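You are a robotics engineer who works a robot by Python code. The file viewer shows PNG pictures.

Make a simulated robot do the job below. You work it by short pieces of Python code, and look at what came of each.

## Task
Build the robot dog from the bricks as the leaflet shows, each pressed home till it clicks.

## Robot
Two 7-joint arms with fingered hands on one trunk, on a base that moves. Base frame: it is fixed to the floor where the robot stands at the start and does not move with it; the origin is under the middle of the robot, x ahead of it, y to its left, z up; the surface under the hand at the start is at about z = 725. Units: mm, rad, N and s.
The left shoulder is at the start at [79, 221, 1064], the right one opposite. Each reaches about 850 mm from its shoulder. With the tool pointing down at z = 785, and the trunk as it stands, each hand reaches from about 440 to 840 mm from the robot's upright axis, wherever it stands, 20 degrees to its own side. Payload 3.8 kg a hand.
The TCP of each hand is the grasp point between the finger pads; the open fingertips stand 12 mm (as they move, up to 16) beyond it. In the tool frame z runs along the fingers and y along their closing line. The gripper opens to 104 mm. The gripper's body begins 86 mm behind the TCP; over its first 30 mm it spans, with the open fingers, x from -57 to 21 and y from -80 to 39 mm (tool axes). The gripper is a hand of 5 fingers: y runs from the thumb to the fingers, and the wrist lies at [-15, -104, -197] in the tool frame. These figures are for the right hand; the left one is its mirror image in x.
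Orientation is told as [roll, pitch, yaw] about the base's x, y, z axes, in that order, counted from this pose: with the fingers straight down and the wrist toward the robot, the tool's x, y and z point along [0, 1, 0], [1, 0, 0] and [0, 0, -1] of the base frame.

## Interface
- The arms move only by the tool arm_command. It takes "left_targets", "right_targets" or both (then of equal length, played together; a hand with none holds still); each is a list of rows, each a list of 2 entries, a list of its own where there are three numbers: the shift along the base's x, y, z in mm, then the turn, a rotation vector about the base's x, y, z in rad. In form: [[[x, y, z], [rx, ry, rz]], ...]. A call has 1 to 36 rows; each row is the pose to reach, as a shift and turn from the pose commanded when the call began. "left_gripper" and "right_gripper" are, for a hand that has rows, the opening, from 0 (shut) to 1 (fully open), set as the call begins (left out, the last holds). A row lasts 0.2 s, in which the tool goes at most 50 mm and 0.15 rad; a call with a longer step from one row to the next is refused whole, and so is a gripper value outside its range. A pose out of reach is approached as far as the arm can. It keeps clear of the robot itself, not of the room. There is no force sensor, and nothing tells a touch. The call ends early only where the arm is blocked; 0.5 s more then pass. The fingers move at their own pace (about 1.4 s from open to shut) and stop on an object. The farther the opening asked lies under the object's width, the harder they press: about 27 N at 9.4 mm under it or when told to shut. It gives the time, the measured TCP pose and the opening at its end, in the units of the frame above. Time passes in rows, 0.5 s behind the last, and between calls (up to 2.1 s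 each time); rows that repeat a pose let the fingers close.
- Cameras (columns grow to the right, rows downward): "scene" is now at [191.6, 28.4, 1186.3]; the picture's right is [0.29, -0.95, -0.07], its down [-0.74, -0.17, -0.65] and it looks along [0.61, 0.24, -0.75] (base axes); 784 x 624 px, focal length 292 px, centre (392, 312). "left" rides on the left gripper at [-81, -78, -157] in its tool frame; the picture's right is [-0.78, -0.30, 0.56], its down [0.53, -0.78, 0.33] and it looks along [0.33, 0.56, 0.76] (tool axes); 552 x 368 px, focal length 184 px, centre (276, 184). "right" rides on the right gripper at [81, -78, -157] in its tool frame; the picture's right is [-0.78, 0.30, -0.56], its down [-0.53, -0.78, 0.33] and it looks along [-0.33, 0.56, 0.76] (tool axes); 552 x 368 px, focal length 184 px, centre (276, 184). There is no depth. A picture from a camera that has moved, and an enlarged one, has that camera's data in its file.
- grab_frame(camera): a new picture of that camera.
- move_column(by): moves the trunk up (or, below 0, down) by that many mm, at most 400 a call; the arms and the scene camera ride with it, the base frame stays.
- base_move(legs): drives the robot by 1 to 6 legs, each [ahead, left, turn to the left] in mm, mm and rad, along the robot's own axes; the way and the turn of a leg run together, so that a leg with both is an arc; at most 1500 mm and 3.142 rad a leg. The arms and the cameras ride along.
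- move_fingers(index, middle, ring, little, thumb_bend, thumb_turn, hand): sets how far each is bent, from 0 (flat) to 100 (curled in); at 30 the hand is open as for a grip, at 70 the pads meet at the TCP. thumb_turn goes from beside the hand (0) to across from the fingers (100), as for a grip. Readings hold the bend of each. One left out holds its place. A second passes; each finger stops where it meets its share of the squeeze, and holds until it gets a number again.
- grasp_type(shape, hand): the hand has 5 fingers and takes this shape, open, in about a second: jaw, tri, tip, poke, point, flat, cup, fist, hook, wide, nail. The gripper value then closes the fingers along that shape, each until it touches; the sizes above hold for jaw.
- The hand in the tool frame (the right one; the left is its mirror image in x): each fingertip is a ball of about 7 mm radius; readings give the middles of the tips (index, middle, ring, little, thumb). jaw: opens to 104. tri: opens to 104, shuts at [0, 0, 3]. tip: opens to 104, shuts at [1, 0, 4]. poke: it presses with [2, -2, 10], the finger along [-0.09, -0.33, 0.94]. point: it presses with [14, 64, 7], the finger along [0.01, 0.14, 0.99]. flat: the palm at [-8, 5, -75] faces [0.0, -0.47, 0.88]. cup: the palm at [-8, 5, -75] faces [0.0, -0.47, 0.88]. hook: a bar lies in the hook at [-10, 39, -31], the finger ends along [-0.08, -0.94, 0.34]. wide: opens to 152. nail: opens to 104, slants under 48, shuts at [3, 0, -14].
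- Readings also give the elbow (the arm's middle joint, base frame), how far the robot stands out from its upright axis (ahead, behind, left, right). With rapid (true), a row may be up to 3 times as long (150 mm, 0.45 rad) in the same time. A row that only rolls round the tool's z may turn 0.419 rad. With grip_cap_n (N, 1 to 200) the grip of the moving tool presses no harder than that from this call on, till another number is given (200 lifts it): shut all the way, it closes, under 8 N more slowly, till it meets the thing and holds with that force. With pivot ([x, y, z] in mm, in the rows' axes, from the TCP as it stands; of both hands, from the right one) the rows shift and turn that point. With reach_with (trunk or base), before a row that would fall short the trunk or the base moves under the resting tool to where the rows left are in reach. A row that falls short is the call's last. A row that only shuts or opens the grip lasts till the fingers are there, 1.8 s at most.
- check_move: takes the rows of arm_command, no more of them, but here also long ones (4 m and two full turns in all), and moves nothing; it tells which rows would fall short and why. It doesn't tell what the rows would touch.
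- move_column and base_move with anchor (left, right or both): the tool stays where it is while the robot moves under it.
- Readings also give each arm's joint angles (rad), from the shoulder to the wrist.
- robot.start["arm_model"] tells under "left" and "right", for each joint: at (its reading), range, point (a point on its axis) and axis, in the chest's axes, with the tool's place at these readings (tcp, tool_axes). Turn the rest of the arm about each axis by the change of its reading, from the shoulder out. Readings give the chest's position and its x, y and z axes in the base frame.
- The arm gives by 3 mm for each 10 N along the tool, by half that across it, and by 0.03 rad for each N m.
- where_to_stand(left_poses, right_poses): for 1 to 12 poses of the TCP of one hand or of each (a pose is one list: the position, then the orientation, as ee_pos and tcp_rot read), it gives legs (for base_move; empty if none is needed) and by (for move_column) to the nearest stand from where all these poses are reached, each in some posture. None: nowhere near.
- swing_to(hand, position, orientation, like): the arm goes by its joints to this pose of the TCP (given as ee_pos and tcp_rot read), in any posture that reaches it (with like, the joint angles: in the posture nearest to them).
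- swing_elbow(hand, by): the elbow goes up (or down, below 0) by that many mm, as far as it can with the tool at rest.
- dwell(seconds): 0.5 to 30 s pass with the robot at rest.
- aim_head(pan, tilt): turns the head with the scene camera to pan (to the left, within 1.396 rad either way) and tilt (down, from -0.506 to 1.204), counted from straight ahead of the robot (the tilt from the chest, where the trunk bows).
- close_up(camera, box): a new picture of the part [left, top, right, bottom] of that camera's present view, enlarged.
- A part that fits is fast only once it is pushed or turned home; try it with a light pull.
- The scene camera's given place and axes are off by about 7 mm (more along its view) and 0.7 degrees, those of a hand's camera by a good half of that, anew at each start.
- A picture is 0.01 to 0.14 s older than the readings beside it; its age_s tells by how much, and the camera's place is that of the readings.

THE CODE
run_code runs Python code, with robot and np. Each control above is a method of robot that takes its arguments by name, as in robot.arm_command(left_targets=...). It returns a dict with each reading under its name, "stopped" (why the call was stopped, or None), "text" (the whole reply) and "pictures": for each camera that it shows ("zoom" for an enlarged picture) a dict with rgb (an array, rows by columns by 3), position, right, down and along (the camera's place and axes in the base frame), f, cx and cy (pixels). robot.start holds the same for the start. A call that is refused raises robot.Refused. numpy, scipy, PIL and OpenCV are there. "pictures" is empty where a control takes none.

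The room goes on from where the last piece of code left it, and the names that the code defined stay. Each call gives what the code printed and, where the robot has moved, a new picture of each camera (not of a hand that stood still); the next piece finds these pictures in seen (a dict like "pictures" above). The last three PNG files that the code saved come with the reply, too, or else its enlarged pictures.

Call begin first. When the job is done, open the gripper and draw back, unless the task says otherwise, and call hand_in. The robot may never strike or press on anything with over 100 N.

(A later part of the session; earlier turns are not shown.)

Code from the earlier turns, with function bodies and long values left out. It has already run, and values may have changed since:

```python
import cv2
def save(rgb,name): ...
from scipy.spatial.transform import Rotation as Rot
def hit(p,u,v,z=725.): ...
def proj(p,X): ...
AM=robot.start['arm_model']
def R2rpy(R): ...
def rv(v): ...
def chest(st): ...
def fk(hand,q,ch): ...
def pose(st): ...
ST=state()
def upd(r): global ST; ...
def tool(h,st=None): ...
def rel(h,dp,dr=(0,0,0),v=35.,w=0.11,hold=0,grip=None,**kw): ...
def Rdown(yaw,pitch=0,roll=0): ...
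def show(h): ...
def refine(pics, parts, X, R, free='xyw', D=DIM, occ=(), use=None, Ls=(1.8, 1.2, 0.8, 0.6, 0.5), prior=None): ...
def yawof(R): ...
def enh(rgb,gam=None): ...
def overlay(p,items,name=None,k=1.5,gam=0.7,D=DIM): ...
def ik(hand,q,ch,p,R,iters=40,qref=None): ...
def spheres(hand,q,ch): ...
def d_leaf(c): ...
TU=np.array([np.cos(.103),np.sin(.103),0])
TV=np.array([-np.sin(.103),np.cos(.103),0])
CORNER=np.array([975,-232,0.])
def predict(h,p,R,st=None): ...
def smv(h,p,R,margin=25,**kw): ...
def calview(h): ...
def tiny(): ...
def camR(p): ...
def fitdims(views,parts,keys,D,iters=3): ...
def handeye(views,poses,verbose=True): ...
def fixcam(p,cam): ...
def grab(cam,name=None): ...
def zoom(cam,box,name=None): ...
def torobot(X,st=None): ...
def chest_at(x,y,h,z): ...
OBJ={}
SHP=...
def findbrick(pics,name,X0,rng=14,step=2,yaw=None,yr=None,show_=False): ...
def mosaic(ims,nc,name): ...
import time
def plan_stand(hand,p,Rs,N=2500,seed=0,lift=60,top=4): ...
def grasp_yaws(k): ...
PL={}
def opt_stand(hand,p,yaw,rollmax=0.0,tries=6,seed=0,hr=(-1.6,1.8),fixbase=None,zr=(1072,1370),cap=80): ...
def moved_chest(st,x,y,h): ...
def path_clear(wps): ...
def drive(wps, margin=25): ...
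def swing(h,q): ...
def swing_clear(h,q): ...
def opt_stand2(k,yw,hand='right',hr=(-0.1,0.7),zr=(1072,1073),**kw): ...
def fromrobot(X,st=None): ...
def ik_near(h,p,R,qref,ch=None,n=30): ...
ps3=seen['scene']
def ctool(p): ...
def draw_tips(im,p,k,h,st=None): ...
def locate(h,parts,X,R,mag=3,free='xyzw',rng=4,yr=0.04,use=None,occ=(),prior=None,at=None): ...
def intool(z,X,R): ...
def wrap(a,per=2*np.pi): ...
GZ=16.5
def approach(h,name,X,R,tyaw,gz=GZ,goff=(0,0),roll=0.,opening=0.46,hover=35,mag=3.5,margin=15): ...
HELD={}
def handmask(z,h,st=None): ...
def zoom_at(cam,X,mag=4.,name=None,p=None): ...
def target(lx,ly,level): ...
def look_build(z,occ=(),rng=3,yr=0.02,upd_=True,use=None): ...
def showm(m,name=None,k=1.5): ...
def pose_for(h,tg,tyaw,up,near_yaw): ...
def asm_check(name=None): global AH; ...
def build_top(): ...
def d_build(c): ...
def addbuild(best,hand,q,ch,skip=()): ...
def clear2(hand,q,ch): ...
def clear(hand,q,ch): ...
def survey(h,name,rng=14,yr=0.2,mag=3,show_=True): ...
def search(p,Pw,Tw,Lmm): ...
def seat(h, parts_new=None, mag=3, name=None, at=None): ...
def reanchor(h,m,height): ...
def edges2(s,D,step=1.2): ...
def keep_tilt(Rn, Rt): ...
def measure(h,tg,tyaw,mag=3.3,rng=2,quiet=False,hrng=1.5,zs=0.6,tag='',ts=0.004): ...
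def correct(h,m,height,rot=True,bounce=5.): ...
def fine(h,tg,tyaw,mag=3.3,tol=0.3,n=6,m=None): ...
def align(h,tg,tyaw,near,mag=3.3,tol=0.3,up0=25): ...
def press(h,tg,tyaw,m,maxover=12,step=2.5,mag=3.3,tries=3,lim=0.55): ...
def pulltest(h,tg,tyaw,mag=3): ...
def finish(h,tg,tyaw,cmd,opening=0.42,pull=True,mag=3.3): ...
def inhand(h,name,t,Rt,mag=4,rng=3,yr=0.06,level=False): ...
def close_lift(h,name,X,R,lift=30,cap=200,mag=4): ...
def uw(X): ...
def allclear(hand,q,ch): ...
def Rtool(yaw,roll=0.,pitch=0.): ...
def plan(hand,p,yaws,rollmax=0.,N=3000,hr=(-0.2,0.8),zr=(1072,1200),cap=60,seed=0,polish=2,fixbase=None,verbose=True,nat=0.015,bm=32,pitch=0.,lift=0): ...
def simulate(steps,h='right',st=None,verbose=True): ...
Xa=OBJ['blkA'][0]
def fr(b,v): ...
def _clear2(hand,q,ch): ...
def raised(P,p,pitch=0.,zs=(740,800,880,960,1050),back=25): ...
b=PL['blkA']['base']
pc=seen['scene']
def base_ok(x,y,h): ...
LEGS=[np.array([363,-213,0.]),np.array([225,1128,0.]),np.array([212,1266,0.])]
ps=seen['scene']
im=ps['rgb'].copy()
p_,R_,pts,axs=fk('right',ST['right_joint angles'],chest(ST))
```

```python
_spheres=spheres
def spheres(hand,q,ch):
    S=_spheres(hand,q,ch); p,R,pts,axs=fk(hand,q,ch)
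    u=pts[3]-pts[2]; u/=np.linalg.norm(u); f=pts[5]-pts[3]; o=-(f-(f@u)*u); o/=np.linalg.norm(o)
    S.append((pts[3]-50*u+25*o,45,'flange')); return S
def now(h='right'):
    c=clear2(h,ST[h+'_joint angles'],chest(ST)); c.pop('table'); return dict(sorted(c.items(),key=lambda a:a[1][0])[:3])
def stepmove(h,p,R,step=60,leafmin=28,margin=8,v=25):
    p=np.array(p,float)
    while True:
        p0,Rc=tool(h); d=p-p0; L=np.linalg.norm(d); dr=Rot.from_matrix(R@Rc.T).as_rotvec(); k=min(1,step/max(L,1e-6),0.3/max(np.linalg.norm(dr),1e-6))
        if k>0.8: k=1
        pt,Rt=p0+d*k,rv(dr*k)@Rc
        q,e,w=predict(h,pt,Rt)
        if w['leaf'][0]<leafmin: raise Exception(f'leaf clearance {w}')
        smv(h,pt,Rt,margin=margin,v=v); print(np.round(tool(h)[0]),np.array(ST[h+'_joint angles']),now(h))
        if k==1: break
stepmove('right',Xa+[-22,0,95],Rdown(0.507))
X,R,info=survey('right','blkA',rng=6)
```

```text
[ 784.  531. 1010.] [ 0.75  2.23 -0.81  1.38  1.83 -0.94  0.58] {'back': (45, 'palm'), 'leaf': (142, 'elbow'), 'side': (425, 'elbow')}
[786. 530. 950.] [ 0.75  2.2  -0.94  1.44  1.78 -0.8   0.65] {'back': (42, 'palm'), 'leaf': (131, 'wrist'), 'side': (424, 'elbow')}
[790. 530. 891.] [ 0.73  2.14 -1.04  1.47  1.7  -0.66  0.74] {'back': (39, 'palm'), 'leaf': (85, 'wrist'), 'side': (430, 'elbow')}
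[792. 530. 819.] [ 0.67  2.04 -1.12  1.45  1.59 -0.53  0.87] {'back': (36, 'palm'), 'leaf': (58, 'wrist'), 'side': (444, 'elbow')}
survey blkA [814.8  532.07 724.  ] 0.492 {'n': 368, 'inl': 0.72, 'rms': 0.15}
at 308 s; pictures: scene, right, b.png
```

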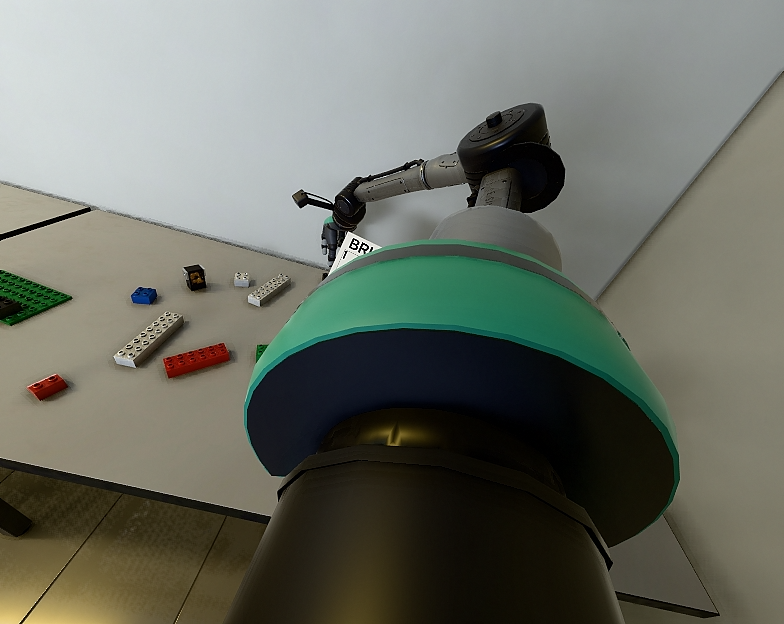

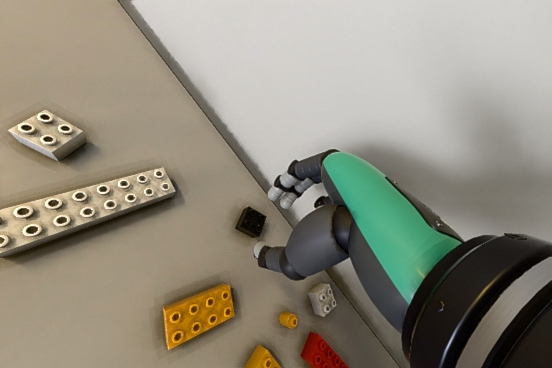

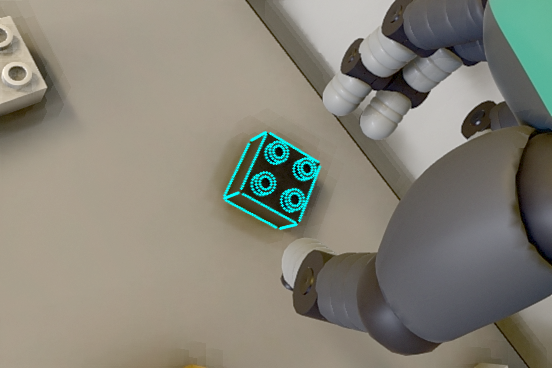

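```python
X,R=approach('right','blkA',X,R,0.5,opening=0.43,margin=8); print(now())
close_lift('right','blkA',X,R)
stepmove('right',[785,530,1070],Rdown(0.5),step=100)
```

```text
approach [815.54 531.14 723.96] 0.502 {'n': 366, 'inl': 0.76, 'rms': 0.14} [ -0.07   0.03 -20.59] [ 0.   -0.    0.01]
 approach [814.68 532.04 723.94] 0.503 {'n': 366, 'inl': 0.78, 'rms': 0.12} [  0.15  -0.61 -15.12] [-0.  0. -0.]
 approach [814.06 532.4  723.91] 0.515 {'n': 366, 'inl': 0.69, 'rms': 0.16} [0.53 0.7  1.46] [ 0.   -0.    0.01]
{'back': (14, 'palm'), 'leaf': (40, 'elbow'), 'build': (431, 'cam')}
 in hand [-0.5  -0.71 18.89] tilt/yaw world [  0.  -0. 544.] {'n': 326, 'inl': 0.75, 'rms': 0.12} w 22.2
 in hand [-0.47 -0.43 18.91] tilt/yaw world [ -2.   1. 539.] {'n': 325, 'inl': 0.74, 'rms': 0.12} w 22.4
[805. 528. 873.] [ 0.71  2.08 -1.05  1.39  1.72 -0.63  0.69] {'back': (24, 'palm'), 'leaf': (87, 'wrist'), 'side': (438, 'elbow')}
[795. 531. 974.] [ 0.75  2.18 -0.89  1.38  1.79 -0.86  0.6 ] {'back': (34, 'palm'), 'leaf': (128, 'elbow'), 'side': (428, 'elbow')}
[ 785.  531. 1068.] [ 0.7   2.24 -0.67  1.26  1.87 -1.07  0.51] {'back': (44, 'palm'), 'leaf': (151, 'elbow'), 'side': (435, 'elbow')}
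at 319 s; pictures: scene, right, a.png
```

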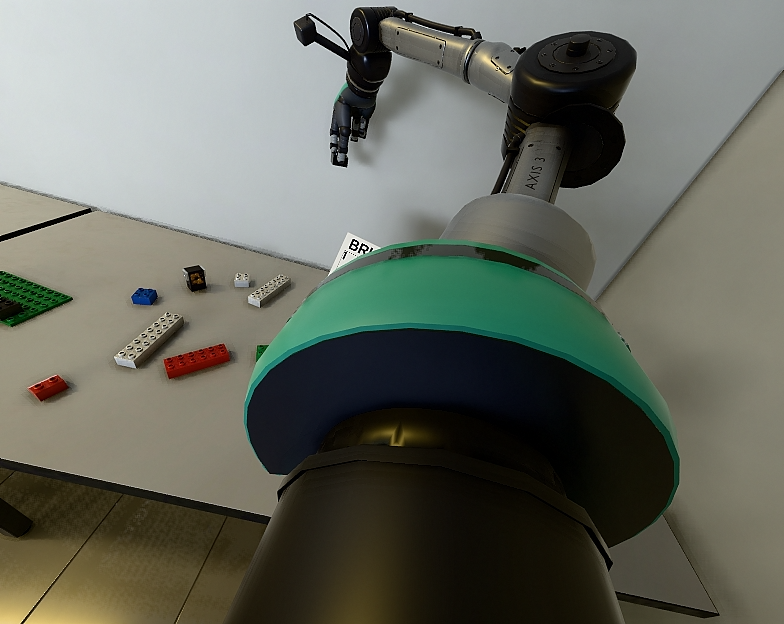

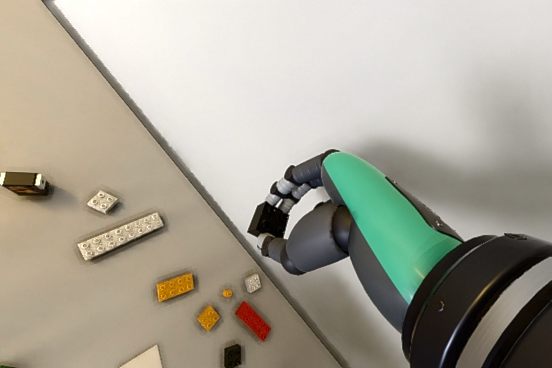

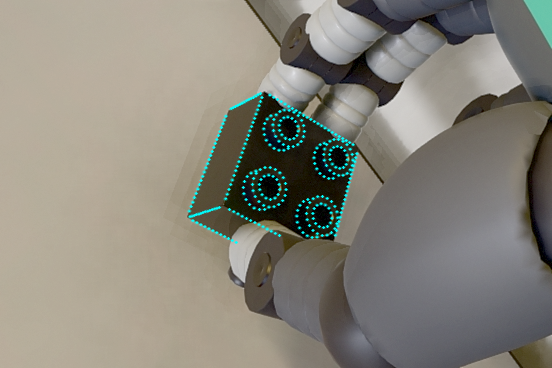

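```python
def putdown(h,opening=0.45):
    name,t,Rt=HELD[h]
    for k in range(2):
        p=grab(h); tp,tR=ctool(p); zt=0.5*(tp[2]+tool(h)[0][2]-1.5); Rb=tR@Rt; up=Rb[:,2]; hb=zt+(tR@t)[2]-724
        rel(h,[0,0,-(hb-5) if k==0 else -(hb+0.7)],[up[1],-up[0],0] if k==0 else [0,0,0],v=10 if k==0 else 3,hold=1)
    p=grab(h); tp,tR=ctool(p); X=tp+tR@t; X[2]=724; OBJ[name]=(X,yawof(tR@Rt))
    rel(h,[0,0,0],grip=opening); rel(h,[0,0,40],v=10); HELD.pop(h)
    return survey(h,name,rng=4,yr=0.1)
def base_for(xy,hd,h='right'):
    l=torobot(tool(h)[0]); d=rv([0,0,hd])@l; return (xy[0]-d[0],xy[1]-d[1],hd)
def stage(xy,hd,yaw=None):
    w=base_for(xy,hd); cur=pose(ST)
    if hd>1.75: drive([(min(w[0],cur[0])-20,w[1],hd),w])
    else: drive([(w[0],w[1],hd)])
    yw=R2rpy(tool('right')[1])[2] if yaw is None else yaw; name,t,Rt=HELD['right']; Rg=rv([0,0,yw-R2rpy(tool('right')[1])[2]])@tool('right')[1]
    smv('right',[xy[0],xy[1],724+t[2]+25],Rg)
    putdown('right'); print(now())
    p=tool('right')[0]; smv('right',[p[0],p[1],1070],Rg); show('right')
stage((610,900),1.6)
for k,yws in [('blkB',[0.95,-0.62]),('red26b',[0.153]),('w22b',[-0.348,1.222]),('yr',[0.2,0.5,0.8]),('y22',[0.078])]:
    print(k,OBJ[k][0])
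```

```text
base [-143.4   544.9     1.59] {'base': (40, ''), 'rback': (44, 'palm'), 'rleaf': (151, 'elbow'), 'laisle': (211, 'fore')}
survey blkA [608.94 900.9  724.  ] 0.511 {'n': 366, 'inl': 0.71, 'rms': 0.13}
{'build': (105, 'fing'), 'back': (181, 'palm'), 'leaf': (263, 'elbow')}
right [609.7, 899.1, 1068.8] [0.002, 0.007, 0.497] w 46.5 q [0.672, 2.215, -0.621, 1.241, 1.848, -1.098, 0.52] elb [321.3, 585.7, 1221.0]
blkB [722.04 290.58 724.  ]
red26b [794.78 302.31 724.  ]
w22b [844.53 368.07 724.  ]
yr [782.04 397.22 724.  ]
y22 [724.87 390.35 724.  ]
at 332 s; pictures: scene, right, left, b.png
```

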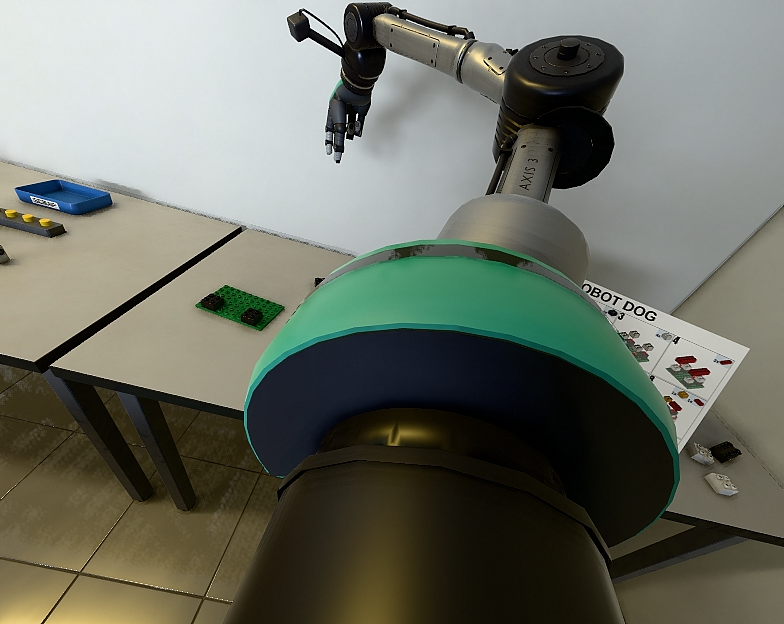

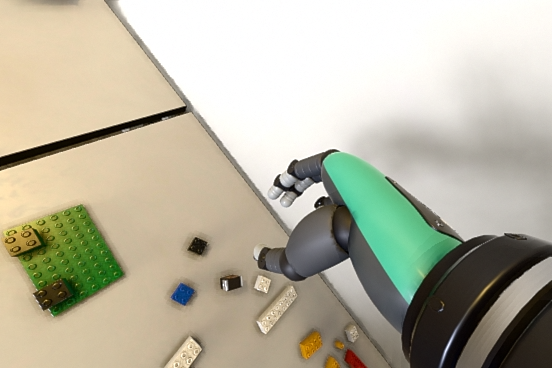

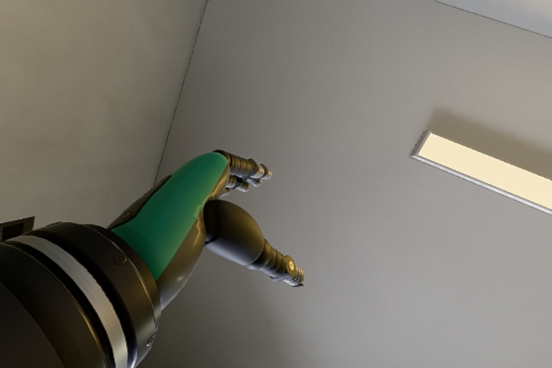

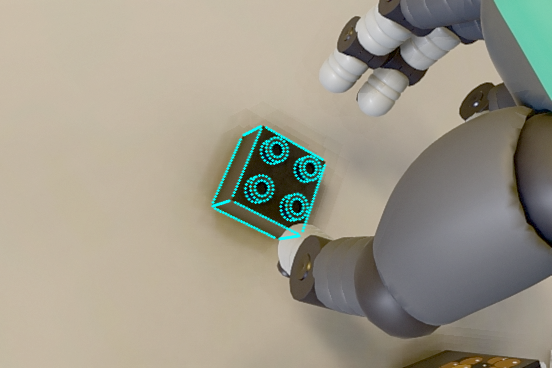

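```python
def sim_down(b,X,R,q0,off=np.zeros(3),gz=16,zc=None):
    ch=moved_chest(ST,*b); q=np.array(q0); p0,Rc,_,_=fk('right',q,ch); worst=dict(leaf=(999,''),wall=(999,''),jm=(9,''),e=0); rg=np.array(AM['right']['range'])
    tgt=np.array([X[0],X[1],724+gz]); top=tgt+off; top[2]=1070; mid=tgt+off*0.5+[0,0,90]
    for seg,(p1,R1,n) in enumerate([(top,R,5),(mid,R,4),(tgt,R,2)]):
        dr=Rot.from_matrix(R1@Rc.T).as_rotvec()
        for k in range(1,n+1):
            q,e=ik('right',q,ch,p0+(p1-p0)*k/n,rv(dr*k/n)@Rc); worst['e']=max(worst['e'],e)
            if seg>0 or k==n:
                c=_clear2('right',q,ch); worst['leaf']=min(worst['leaf'],c['leaf']); worst['wall']=min(worst['wall'],c['back'],c['side'])
                jm=np.minimum(q-rg[:,0],rg[:,1]-q); worst['jm']=min(worst['jm'],(round(float(jm.min()),2),int(jm.argmin())+1))
        p0,Rc=p1,R1
    return worst,q
def grid_side(name,opts,off=np.zeros(3),top=2,ys=(140,190,250,320),hs=(0.9,1.1,1.3,1.5,1.65)):
    out=[]
    for yw,ro,pi_ in opts:
        R=Rtool(yw,ro,pi_)
        for hd in hs:
            for y in ys:
                x=0.
                for _ in range(2): x+=(base_ok(x,y+600*0,hd)-36) if base_ok(x-50,y,hd)>base_ok(x,y,hd)+30 else 0
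                cs=np.array([[175,190,0],[175,-190,0],[-270,190,0],[-270,-190,0]])@rv([0,0,hd]).T+[0,y,0]
                x=(-((cs-np.array([320,-275,0]))@TU).max()-36)/TU[0]
                if base_ok(x,y,hd)<30: continue
                w,q=sim_down((x,y,hd),OBJ[name][0],R,ST['right_joint angles'],off)
                if w['e']>0.003: continue
                out.append((min(w['leaf'][0],60)+min(w['wall'][0],15)*2+min(w['jm'][0],0.2)*100-abs(ro)*30,(round(x),y,hd),(yw,ro,pi_),w,q))
    out.sort(key=lambda a:-a[0])
    for o in out[:top]: print(name,round(o[0]),o[1],o[2],{k:v for k,v in o[3].items() if k!='e'},o[4])
    return out[:top]
t0=time.time(); GS={}
GS['blkB']=grid_side('blkB',[(0.95,0,0),(-0.62,0,0),(0.95,0.25,0),(0.95,-0.25,0)],off=TU*30)
GS['red26b']=grid_side('red26b',[(0.153,0,0)],off=TU*-10)
GS['y22']=grid_side('y22',[(1.65,0,0),(1.65,0.25,0),(1.65,-0.25,0),(0.078,0,-0.15),(-1.49,0,0)],off=TU*20,ys=(140,190,250,400,550,670))
GS['yr']=grid_side('yr',[(0.5,0,0),(0.8,0,0),(1.1,0,0)],off=TU*10)
GS['w22b']=grid_side('w22b',[(-0.348,0,0),(-0.348,0.25,0),(-0.348,-0.25,0),(1.222,0.25,0),(1.222,-0.25,0)],off=TU*-25)
print(time.time()-t0)
```

```text
blkB 87 (-19, 140, 0.9) (0.95, 0, 0) {'leaf': (37, 'cam'), 'wall': (101, 'palm'), 'jm': (0.39, 2)} [-0.7   2.    0.31  1.44  2.07 -0.31 -0.12]
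blkB 87 (-24, 190, 0.9) (0.95, 0, 0) {'leaf': (37, 'cam'), 'wall': (101, 'palm'), 'jm': (0.48, 2)} [-0.54  1.84  0.22  1.47  2.01 -0.38 -0.23]
red26b 110 (-15, 140, 1.1) (0.153, 0, 0) {'leaf': (63, 'elbow'), 'wall': (61, 'fing'), 'jm': (0.3, 2)} [-0.55  2.07 -0.06  1.36  1.37 -0.49  1.4 ]
red26b 110 (-1, 140, 1.3) (0.153, 0, 0) {'leaf': (64, 'elbow'), 'wall': (61, 'fing'), 'jm': (0.27, 2)} [ 0.43  1.89 -0.94  1.51  1.16 -0.56  1.41]
y22 91 (-56, 670, 1.3) (-1.49, 0, 0) {'leaf': (41, 'fore'), 'wall': (47, 'cam'), 'jm': (0.32, 2)} [ 1.05  1.96 -2.01  0.99  1.83 -0.95  1.85]
y22 79 (-9, 670, 1.65) (-1.49, 0, 0) {'leaf': (49, 'fore'), 'wall': (47, 'cam'), 'jm': (0.0, 2)} [ 2.65  2.56 -1.02  0.93 -0.21 -1.48  1.12]
yr 97 (22, 140, 1.5) (0.8, 0, 0) {'leaf': (47, 'cam'), 'wall': (50, 'palm'), 'jm': (0.38, 2)} [ 1.11  1.96 -1.58  1.46  1.81 -0.32  0.2 ]
yr 93 (-15, 140, 1.1) (0.5, 0, 0) {'leaf': (43, 'cam'), 'wall': (51, 'palm'), 'jm': (0.28, 2)} [-0.79  2.22  0.12  1.19  1.8  -0.31  0.84]
w22b 98 (22, 140, 1.5) (-0.348, 0.25, 0) {'leaf': (63, 'elbow'), 'wall': (15, 'fing'), 'jm': (0.15, 2)} [ 0.45  1.91 -1.14  1.38  1.22 -0.57  2.05]
w22b 93 (17, 190, 1.5) (-0.348, 0, 0) {'leaf': (56, 'elbow'), 'wall': (10, 'fing'), 'jm': (0.17, 2)} [ 0.43  1.89 -1.12  1.28  1.41 -0.75  1.7 ]
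77.54059505462646
at 332 s; pictures: none, as the robot has not moved
```

```python
def fetch_side(name,b,yw,ro=0.,off=np.zeros(3),opening=0.44,gz=GZ,go=True):
    R=Rtool(yw,ro); X=OBJ[name][0]
    w,q=sim_down(b,X,R,ST['right_joint angles'],off); print('plan',w)
    if w['leaf'][0]<30 or w['e']>0.003: raise Exception('bad plan')
    cur=pose(ST); drive([(min(cur[0],b[0]-45),b[1],b[2]),b])
    top=X+off; top[2]=1070
    stepmove('right',top,R,step=120)
    stepmove('right',X+off*0.5+[0,0,100],R,step=80)
    X,Rb,info=survey('right',name,rng=7)
    if info['inl']<0.4: raise Exception('poor fit')
    if not go: return
    pick_side(name,yw,ro,off,opening,gz)
def pick_side(name,yw,ro=0.,off=np.zeros(3),opening=0.44,gz=GZ):
    X,y=OBJ[name]; X,Rb=approach('right',name,X,rv([0,0,y]),yw,roll=ro,opening=opening,margin=6,gz=gz); print(now())
    close_lift('right',name,X,Rb); R=tool('right')[1]
    stepmove('right',X+off*0.5+[0,0,100],R,step=120,margin=6); top=X+off; top[2]=1070; stepmove('right',top,R,step=120)
def approach(h,name,X,R,tyaw,gz=GZ,goff=(0,0),roll=0.,opening=0.46,hover=35,mag=3.5,margin=15):
    q=[SHP[name]]; rnd=q[0].kind=='round'; off=tyaw-yawof(R); off=round(off/(np.pi/2))*np.pi/2
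    def goal(X,R,up):
        Rg=Rtool(tyaw if rnd else yawof(R)+off,roll); c=X+R@[goff[0],goff[1],0]+[0,0,gz-3.5]
        return c-Rg@[0,0,3.5]+[0,0,up],Rg
    p,Rg=goal(X,R,hover); rel(h,[0,0,0],grip=opening); smv(h,p+[0,-1.6,1.5],Rg,margin=margin)
    for i,up in enumerate((14,1.5,0)):
        z,X,R,info=locate(h,q,X,R,mag,free='xyz' if rnd else 'xyzw',rng=4,yr=0 if rnd else 0.04,prior=dict(z=0.4))
        tp,tR=ctool(z); p,Rg=goal(X,R,up); dp=p-tp; dr=Rot.from_matrix(Rg@tR.T).as_rotvec(); X=X.copy()
        if i==2: print(' approach',X,round(yawof(R),3),info,dp,dr); dp[2]=min(dp[2],0)
        if info['inl']<0.3: raise Exception('poor fit in approach')
        if np.linalg.norm(dp)>0.6 or np.linalg.norm(dr)>0.015: rel(h,dp,dr,v=8,hold=1)
    return X,R
for bb in [(-1,140,1.3),(-15,140,1.1),(-20,170,1.1)]: print(bb,sim_down(bb,OBJ['blkB'][0],Rtool(0.95),ST['right_joint angles'],TU*40))
fetch_side('blkB',(-20,150,1.1),0.95,off=TU*40)
stage((600,990),1.6)
```

```text
(-1, 140, 1.3) ({'leaf': (41, 'cam'), 'wall': (91, 'palm'), 'jm': (0.42, 2), 'e': np.float64(0.0005043120342360214)}, array([ 1.2 ,  2.01, -1.6 ,  1.67,  1.94, -0.32, -0.19]))
(-15, 140, 1.1) ({'leaf': (41, 'cam'), 'wall': (91, 'palm'), 'jm': (0.59, 2), 'e': np.float64(0.0006183279984329576)}, array([ 0.67,  1.74, -0.95,  1.56,  1.77, -0.42, -0.03]))
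(-20, 170, 1.1) ({'leaf': (40, 'elbow'), 'wall': (91, 'palm'), 'jm': (0.62, 2), 'e': np.float64(0.0008142618927169826)}, array([ 0.82,  1.78, -1.13,  1.56,  1.93, -0.39, -0.2 ]))
plan {'leaf': (41, 'cam'), 'wall': (91, 'palm'), 'jm': (0.6, 2), 'e': np.float64(0.0005573646365531469)}
base [-17.9 146.7   1.1] {'base': (40, ''), 'rleaf': (63, 'fing'), 'rback': (64, 'fing'), 'rside': (191, 'elbow')}
[ 798.  170. 1069.] [ 0.72  2.15 -0.53  1.3   1.87 -1.1   0.31] {'back': (69, 'palm'), 'leaf': (151, 'elbow'), 'side': (191, 'elbow')}
[ 781.  226. 1070.] [ 0.66  2.06 -0.37  1.28  1.94 -1.13  0.07] {'back': (78, 'palm'), 'leaf': (129, 'elbow'), 'side': (204, 'elbow')}
[ 763.  295. 1069.] [ 0.39  1.96 -0.02  1.19  2.03 -1.2  -0.23] {'back': (91, 'palm'), 'leaf': (102, 'elbow'), 'side': (236, 'elbow')}
[755. 296. 990.] [ 0.68  1.89 -0.41  1.39  1.95 -1.03 -0.17] {'leaf': (80, 'elbow'), 'back': (99, 'palm'), 'side': (211, 'elbow')}
[750. 293. 910.] [ 0.77  1.89 -0.69  1.5   1.96 -0.81 -0.16] {'leaf': (78, 'cam'), 'back': (105, 'palm'), 'side': (199, 'elbow')}
[741. 293. 823.] [ 0.74  1.84 -0.87  1.55  1.93 -0.59 -0.16] {'leaf': (40, 'cam'), 'back': (113, 'palm'), 'side': (200, 'elbow')}
survey blkB [722.33 289.87 724.  ] -0.621 {'n': 366, 'inl': 0.66, 'rms': 0.13}
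 approach [721.36 291.47 723.97] -0.619 {'n': 366, 'inl': 0.74, 'rms': 0.11} [ 0.21  0.31 -0.07] [-0. -0. -0.]
{'leaf': (47, 'elbow'), 'back': (132, 'palm'), 'side': (204, 'elbow')}
 in hand [-0.93 -0.64 17.01] tilt/yaw world [   0.   -0. -634.] {'n': 315, 'inl': 0.79, 'rms': 0.13} w 22.8
 in hand [-1.33 -0.47 17.38] tilt/yaw world [   2.   -2. -635.] {'n': 314, 'inl': 0.79, 'rms': 0.12} w 22.9
[743. 292. 824.] [ 0.71  1.85 -0.84  1.54  1.97 -0.59 -0.18] {'leaf': (42, 'cam'), 'back': (112, 'palm'), 'side': (201, 'elbow')}
[752. 294. 942.] [ 0.75  1.9  -0.59  1.46  1.96 -0.9  -0.17] {'leaf': (81, 'elbow'), 'back': (101, 'palm'), 'side': (201, 'elbow')}
[ 761.  298. 1071.] [ 0.4   1.93  0.01  1.2   1.99 -1.22 -0.21] {'back': (93, 'palm'), 'leaf': (96, 'elbow'), 'side': (237, 'elbow')}
Traceback (most recent call last):
  File "code72", line 33, in <module>
    stage((600,990),1.6)
    ~~~~~^^^^^^^^^^^^^^^
  File "code70", line 15, in stage
    else: drive([(w[0],w[1],hd)])
          ~~~~~^^^^^^^^^^^^^^^^^^
  File "code28", line 31, in drive
    if min(v[0] for v in w.values())<margin: raise Exception(f'drive clearance {w}')
                                             ^^^^^^^^^^^^^^^^^^^^^^^^^^^^^^^^^^^^^^^
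Exception: drive clearance {'base': (-1, ''), 'rback': (53, 'palm'), 'rleaf': (93, 'elbow'), 'laisle': (236, 'elbow')}
at 356 s; pictures: scene, right, left, b.png, a.png
```

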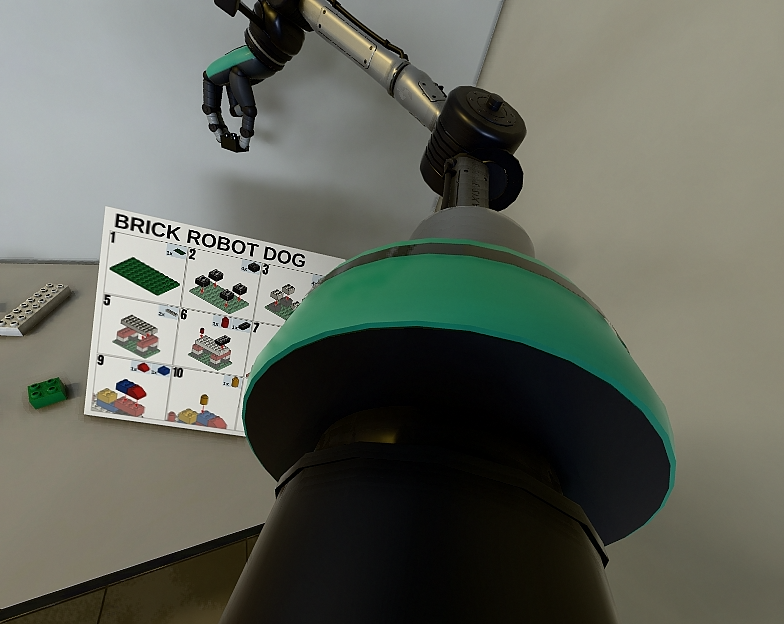

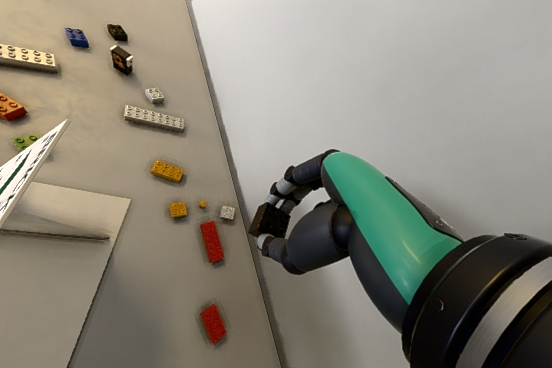

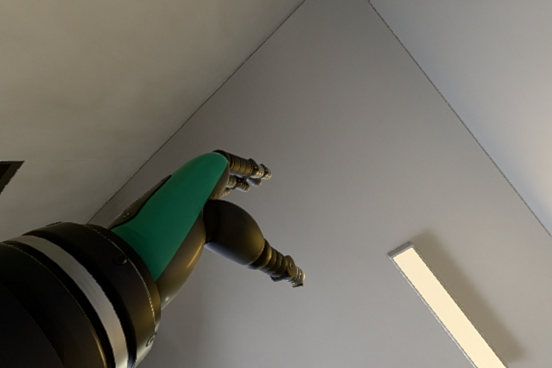

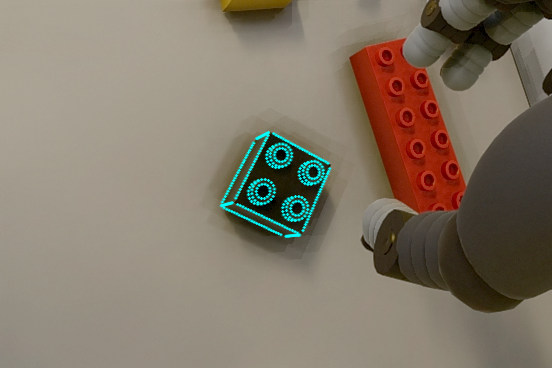

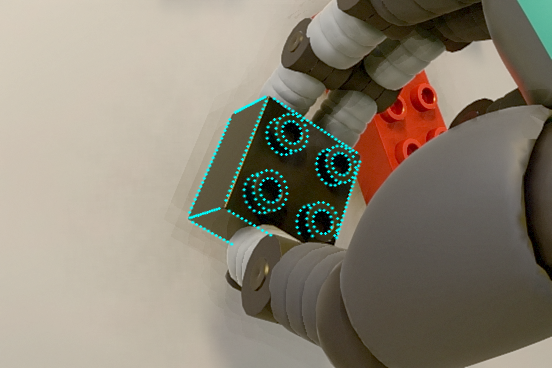

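```python
stage((600,990),1.1)
fetch_side('red26b',(-18,150,1.1),0.153,off=TU*-10)
stage((660,1100),1.1)
```

```text
base [-183.5  853.     1.1] {'base': (39, ''), 'rback': (93, 'palm'), 'rleaf': (96, 'elbow'), 'laisle': (127, 'elbow')}
survey blkB [599.98 988.97 724.  ] -0.606 {'n': 359, 'inl': 0.63, 'rms': 0.12}
{'build': (92, 'fing'), 'back': (181, 'palm'), 'leaf': (316, 'elbow')}
right [600.7, 990.8, 1070.3] [0.002, 0.001, 0.952] w 46.5 q [0.379, 1.876, 0.093, 1.182, 1.911, -1.265, -0.211] elb [303.7, 709.2, 1156.6]
plan {'leaf': (45, 'elbow'), 'wall': (62, 'fing'), 'jm': (0.41, 2), 'e': np.float64(0.0007515400338845827)}
base [-21.3 148.5   1.1] {'base': (38, ''), 'rleaf': (61, 'fing'), 'rback': (89, 'palm'), 'laisle': (126, 'elbow')}
[ 771.  294. 1069.] [ 0.38  1.95  0.02  1.26  1.79 -1.19  0.17] {'back': (81, 'palm'), 'leaf': (103, 'elbow'), 'side': (237, 'elbow')}
[ 780.  299. 1071.] [ 0.27  2.05  0.01  1.28  1.71 -1.17  0.53] {'back': (74, 'palm'), 'leaf': (128, 'elbow'), 'side': (249, 'elbow')}
[ 784.  301. 1071.] [ 0.18  2.14 -0.    1.27  1.7  -1.18  0.76] {'back': (71, 'fing'), 'leaf': (147, 'elbow'), 'side': (265, 'elbow')}
[786. 302. 988.] [ 0.22  2.05 -0.14  1.41  1.57 -1.05  0.9 ] {'back': (70, 'fing'), 'leaf': (122, 'elbow'), 'side': (249, 'elbow')}
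[787. 301. 910.] [ 0.16  1.97 -0.21  1.47  1.46 -0.92  1.01] {'back': (69, 'fing'), 'leaf': (97, 'elbow'), 'side': (247, 'elbow')}
[789. 302. 824.] [-0.06  1.88 -0.14  1.46  1.31 -0.8   1.15] {'leaf': (63, 'elbow'), 'back': (67, 'fing'), 'side': (252, 'elbow')}
survey red26b [794.9  304.58 724.  ] -1.423 {'n': 831, 'inl': 0.58, 'rms': 0.16}
 approach [796.85 302.66 723.52] -1.421 {'n': 601, 'inl': 0.8, 'rms': 0.09} [ 0.27 -0.93 -1.92] [-0. -0.  0.]
{'leaf': (40, 'elbow'), 'back': (59, 'fing'), 'side': (279, 'elbow')}
 in hand [ 0.66 -1.15 16.63] tilt/yaw world [    0.     1. -1380.] {'n': 579, 'inl': 0.8, 'rms': 0.09} w 21.6
 in hand [ 0.75 -0.92 16.55] tilt/yaw world [   -1.     4. -1384.] {'n': 575, 'inl': 0.81, 'rms': 0.11} w 21.5
[790. 302. 822.] [-0.05  1.86 -0.13  1.45  1.29 -0.81  1.14] {'leaf': (58, 'elbow'), 'back': (68, 'fing'), 'side': (251, 'elbow')}
[790. 302. 941.] [ 0.19  1.98 -0.16  1.44  1.49 -0.99  0.95] {'back': (66, 'fing'), 'leaf': (100, 'elbow'), 'side': (246, 'elbow')}
[ 787.  304. 1070.] [ 0.15  2.12  0.04  1.25  1.69 -1.19  0.75] {'back': (68, 'palm'), 'leaf': (141, 'elbow'), 'side': (266, 'elbow')}
Traceback (most recent call last):
  File "code73", line 4, in <module>
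    stage((660,1100),1.1)
    ~~~~~^^^^^^^^^^^^^^^^
  File "code70", line 15, in stage
    else: drive([(w[0],w[1],hd)])
          ~~~~~^^^^^^^^^^^^^^^^^^
  File "code28", line 31, in drive
    if min(v[0] for v in w.values())<margin: raise Exception(f'drive clearance {w}')
                                             ^^^^^^^^^^^^^^^^^^^^^^^^^^^^^^^^^^^^^^^
Exception: drive clearance {'base': (-25, ''), 'rback': (68, 'palm'), 'rleaf': (139, 'fing'), 'laisle': (143, 'elbow')}
at 396 s; pictures: scene, right, b.png, a.png
```

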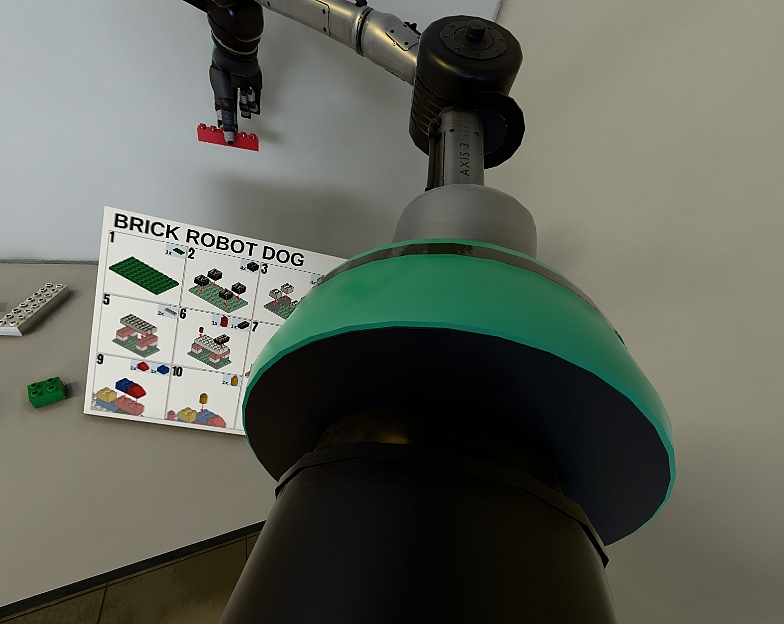

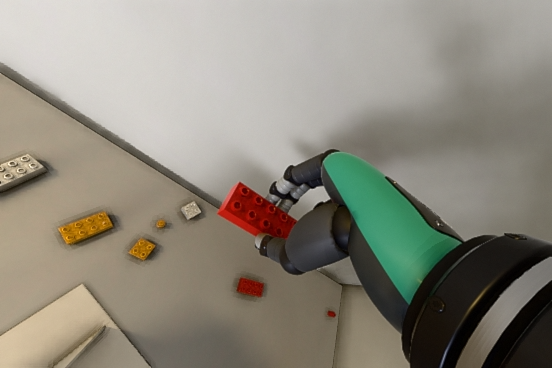

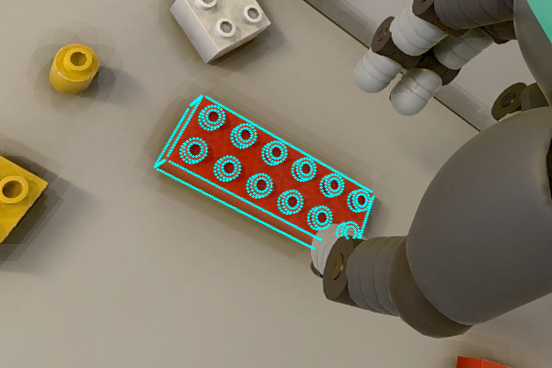

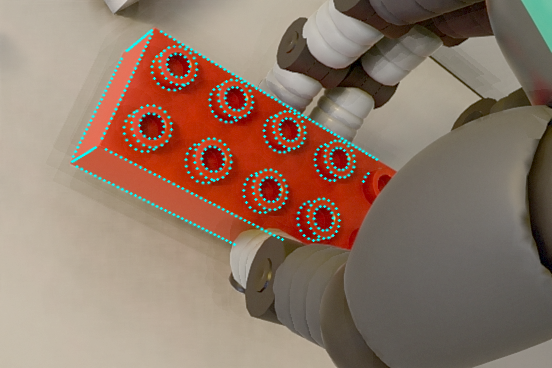

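```python
def stage(xy,hds,yaw=None):
    cur=pose(ST); best=None
    for hd in hds:
        w=base_for(xy,hd)
        for route in ([w],[(min(w[0],cur[0])-40,w[1],hd),w]):
            full=[];c=cur
            for a in route: full+=[(a[0],a[1],c[2]),a]; c=a
            m=min(v[0] for v in path_clear(full).values())
            sc=min(m,36)-len(route)-abs(hd-cur[2])
            if best is None or sc>best[0]: best=(sc,route)
    drive(best[1])
    yw=R2rpy(tool('right')[1])[2] if yaw is None else yaw; name,t,Rt=HELD['right']; Rg=rv([0,0,yw-R2rpy(tool('right')[1])[2]])@tool('right')[1]
    smv('right',[xy[0],xy[1],724+t[2]+25],Rg)
    putdown('right'); print(now())
    p=tool('right')[0]; smv('right',[p[0],p[1],1070],Rg); show('right')
stage((585,1115),[1.1,1.2,1.3,1.4])
GS['y22']=grid_side('y22',[(1.65,0,0),(1.65,-0.2,0),(-1.49,0,0),(-1.49,0.2,0),(-1.49,-0.2,0)],off=TU*20,ys=(140,220,600,680,740),hs=(0.9,1.1,1.3),top=5)
```

```text
base [-225.6   962.9     1.11] {'base': (42, ''), 'rback': (68, 'palm'), 'laisle': (118, 'elbow'), 'rleaf': (127, 'fing')}
survey red26b [ 583.73 1116.52  724.  ] -1.419 {'n': 760, 'inl': 0.76, 'rms': 0.11}
{'build': (58, 'fing'), 'back': (188, 'palm'), 'leaf': (448, 'elbow')}
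right [585.5, 1112.9, 1071.5] [0.001, 0.0, 0.163] w 46.6 q [0.164, 2.089, 0.065, 1.225, 1.656, -1.213, 0.723] elb [250.0, 858.9, 1208.5]
y22 71 (-57, 680, 1.3) (-1.49, 0, 0) {'leaf': (21, 'fore'), 'wall': (47, 'cam'), 'jm': (0.37, 2)} [ 1.6   2.08 -2.07  0.96  1.38 -1.17  1.84]
y22 67 (-71, 680, 1.1) (-1.49, 0, 0) {'leaf': (17, 'fore'), 'wall': (47, 'cam'), 'jm': (0.33, 6)} [ 1.04  1.79 -1.63  0.96  1.52 -1.16  1.91]
y22 66 (-63, 740, 1.3) (-1.49, 0.2, 0) {'leaf': (22, 'fore'), 'wall': (81, 'cam'), 'jm': (0.24, 2)} [ 1.76  2.24 -2.08  0.98  1.18 -1.    1.88]
y22 64 (-77, 740, 1.1) (-1.49, 0.2, 0) {'leaf': (20, 'fore'), 'wall': (82, 'cam'), 'jm': (0.46, 2)} [ 1.34  1.92 -1.92  1.03  1.39 -0.94  2.02]
y22 58 (-1, 140, 1.3) (1.65, -0.2, 0) {'leaf': (14, 'elbow'), 'wall': (119, 'palm'), 'jm': (0.5, 5)} [ 1.05  1.74 -1.33  1.41  2.36 -0.54 -1.2 ]
at 411 s; pictures: scene, right, left, b.png
```

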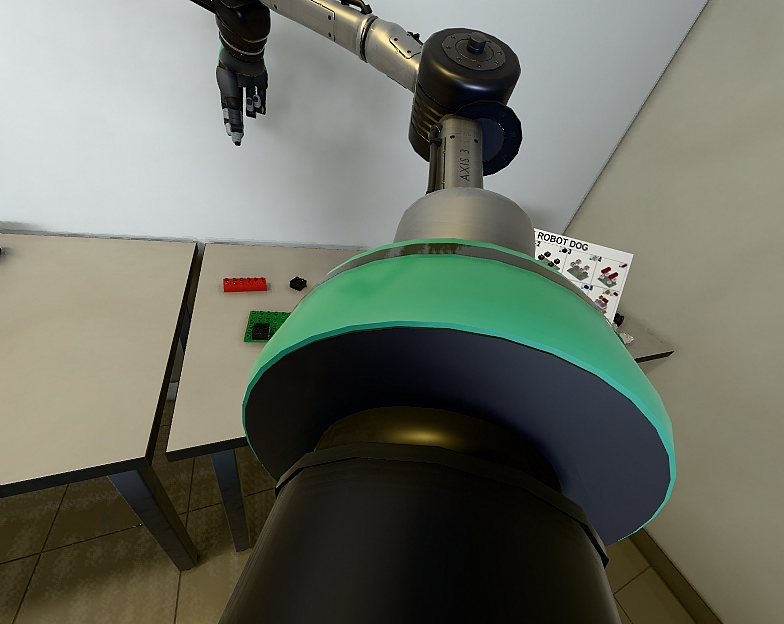

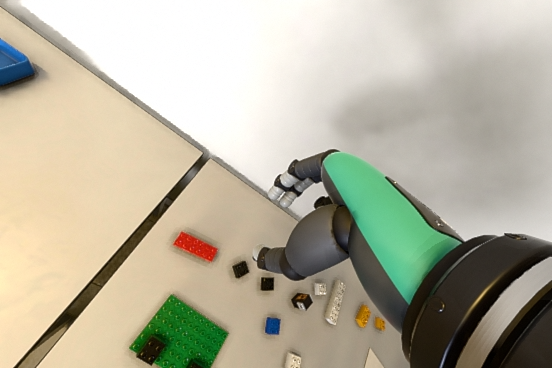

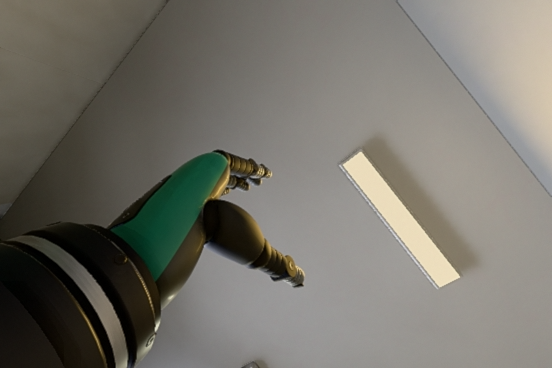

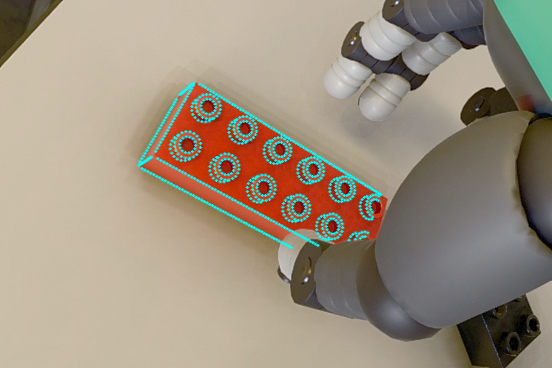

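```python
QN=np.array([0.7,1.9,-1.1,1.4,1.5,-0.5,0.6])
def lim_x(y,hd,m=36):
    cs=np.array([[175,190,0],[175,-190,0],[-270,190,0],[-270,-190,0]])@rv([0,0,hd]).T+[0,y,0]
    return (-((cs-np.array([320,-275,0]))@TU).max()-m)/TU[0]
for k,yws,ro,bs in [('y22',[1.65],0.0,[(150,1.1),(150,1.3),(150,1.5),(250,1.1),(250,0.9)]),('yr',[0.8,1.1],0.,[(150,1.3),(150,1.5)]),('w22b',[-0.348],0.,[(190,1.5),(150,1.5),(150,1.3)])]:
    for y,hd in bs:
        print(k,end=' '); PL[k,y,hd]=plan('right',OBJ[k][0]+[0,0,16],yws,rollmax=ro,fixbase=(lim_x(y,hd),y,hd,1072),N=60,polish=2,nat=0.005,hr=(hd,hd),zr=(1072,1072))
```

```text
y22 right yaw 1.65 roll -0.00 [ -16.04  150.      1.1  1072.  ] [-0.85  2.22 -0.02  1.01  0.4   0.81  1.43] 55
y22 right yaw 1.65 roll -0.00 [  -2.19  150.      1.3  1072.  ] [-0.55  2.16 -0.6   1.2   0.78  0.85  1.15] 60
y22 right yaw 1.65 roll -0.00 [  21.32  150.      1.5  1072.  ] [ 0.06  2.04 -1.18  1.35  0.69  0.8   1.08] 60
y22 right yaw 1.65 roll -0.00 [ -26.38  250.      1.1  1072.  ] [-0.67  2.16 -0.37  1.09  0.6   0.92  1.18] 53
y22 right none 58
yr right yaw 0.80 roll -0.00 [  -2.19  150.      1.3  1072.  ] [-0.2   1.97 -0.5   1.33  2.59 -0.19 -0.28] 60
yr right yaw 0.80 roll -0.00 [  21.32  150.      1.5  1072.  ] [ 0.99  1.98 -1.53  1.48  1.96 -0.26  0.11] 60
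w22b right yaw -0.35 roll -0.00 [  17.19  190.      1.5  1072.  ] [ 0.53  1.88 -1.17  1.29  1.37 -0.78  1.7 ] 29
w22b right yaw -0.35 roll -0.00 [  21.32  150.      1.5  1072.  ] [ 0.69  1.78 -1.14  1.24  1.25 -0.93  1.68] 29
w22b right yaw -0.35 roll -0.00 [  -2.19  150.      1.3  1072.  ] [-0.84  2.31 -0.35  1.02  2.22 -0.57  1.48] 29
at 411 s; pictures: none, as the robot has not moved
```

```python
def top_q(P,X,off):
    ch=chest_at(*P['base'],P['z']); q=P['q']; R=Rtool(P['yaw'],P['roll'])
    for k in np.linspace(0,1,8)[1:]:
        q,e=ik('right',q,ch,np.array([X[0],X[1],740+330*k])+off*min(1,0.5+0.5*k),R)
    return q
qt=top_q(PL['yr',150,1.5],OBJ['yr'][0],TU*10); print(qt,swing_clear('right',qt))
drive([(-260,700,1.3)])
print(swing_clear('right',qt))
swing('right',qt); show('right')
fetch_side('yr',(20,150,1.5),0.8,off=TU*10,go=False)
z=zoom_at('right',OBJ['yr'][0]+[0,0,10],6); overlay(z,[([SHP['yr']],OBJ['yr'][0],np.eye(3))],'a.png',k=2); 
```

```text
[ 0.93  2.25 -0.8   1.28  2.07 -1.08 -0.03] {'leaf': (429, 'palm'), 'back': (187, 'fing'), 'side': (989, 'elbow'), 'table': (302, 'fing'), 'aisle': (646, 'upper'), 'build': (314, 'fing')}
base [-264.2  694.9    1.3] {'base': (43, ''), 'laisle': (115, 'elbow'), 'rback': (187, 'fing'), 'rtable': (303, 'fing')}
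{'leaf': (328, 'palm'), 'back': (259, 'palm'), 'side': (809, 'elbow'), 'table': (301, 'fing'), 'aisle': (613, 'upper'), 'build': (306, 'fing')}
right [541.3, 787.9, 1069.6] [0.001, -0.004, 0.597] w 46.6 q [0.991, 2.218, -0.789, 1.286, 1.998, -1.108, -0.002] elb [183.4, 556.4, 1193.2]
plan {'leaf': (47, 'cam'), 'wall': (50, 'palm'), 'jm': (0.34, 2), 'e': np.float64(0.0003105884033028376)}
base [ 20.1 151.3   1.5] {'base': (37, ''), 'rback': (51, 'palm'), 'rleaf': (59, 'fing'), 'laisle': (115, 'elbow')}
[ 790.  400. 1070.] [ 0.99  2.21 -0.79  1.28  2.   -1.11  0.  ] {'back': (53, 'palm'), 'leaf': (119, 'elbow'), 'side': (323, 'elbow')}
[790. 398. 989.] [ 1.1   2.21 -1.03  1.43  1.95 -0.92  0.04] {'back': (52, 'palm'), 'leaf': (100, 'elbow'), 'side': (306, 'elbow')}
[788. 397. 910.] [ 1.13  2.19 -1.23  1.51  1.93 -0.72  0.06] {'back': (54, 'palm'), 'leaf': (79, 'cam'), 'side': (303, 'elbow')}
[788. 398. 824.] [ 1.13  2.1  -1.42  1.51  1.89 -0.51  0.1 ] {'leaf': (48, 'cam'), 'back': (54, 'palm'), 'side': (312, 'elbow')}
survey yr [784.22 399.16 724.  ] 0.0 {'n': 164, 'inl': 0.75, 'rms': 0.13}
at 429 s; pictures: scene, right, left, b.png, a.png
```

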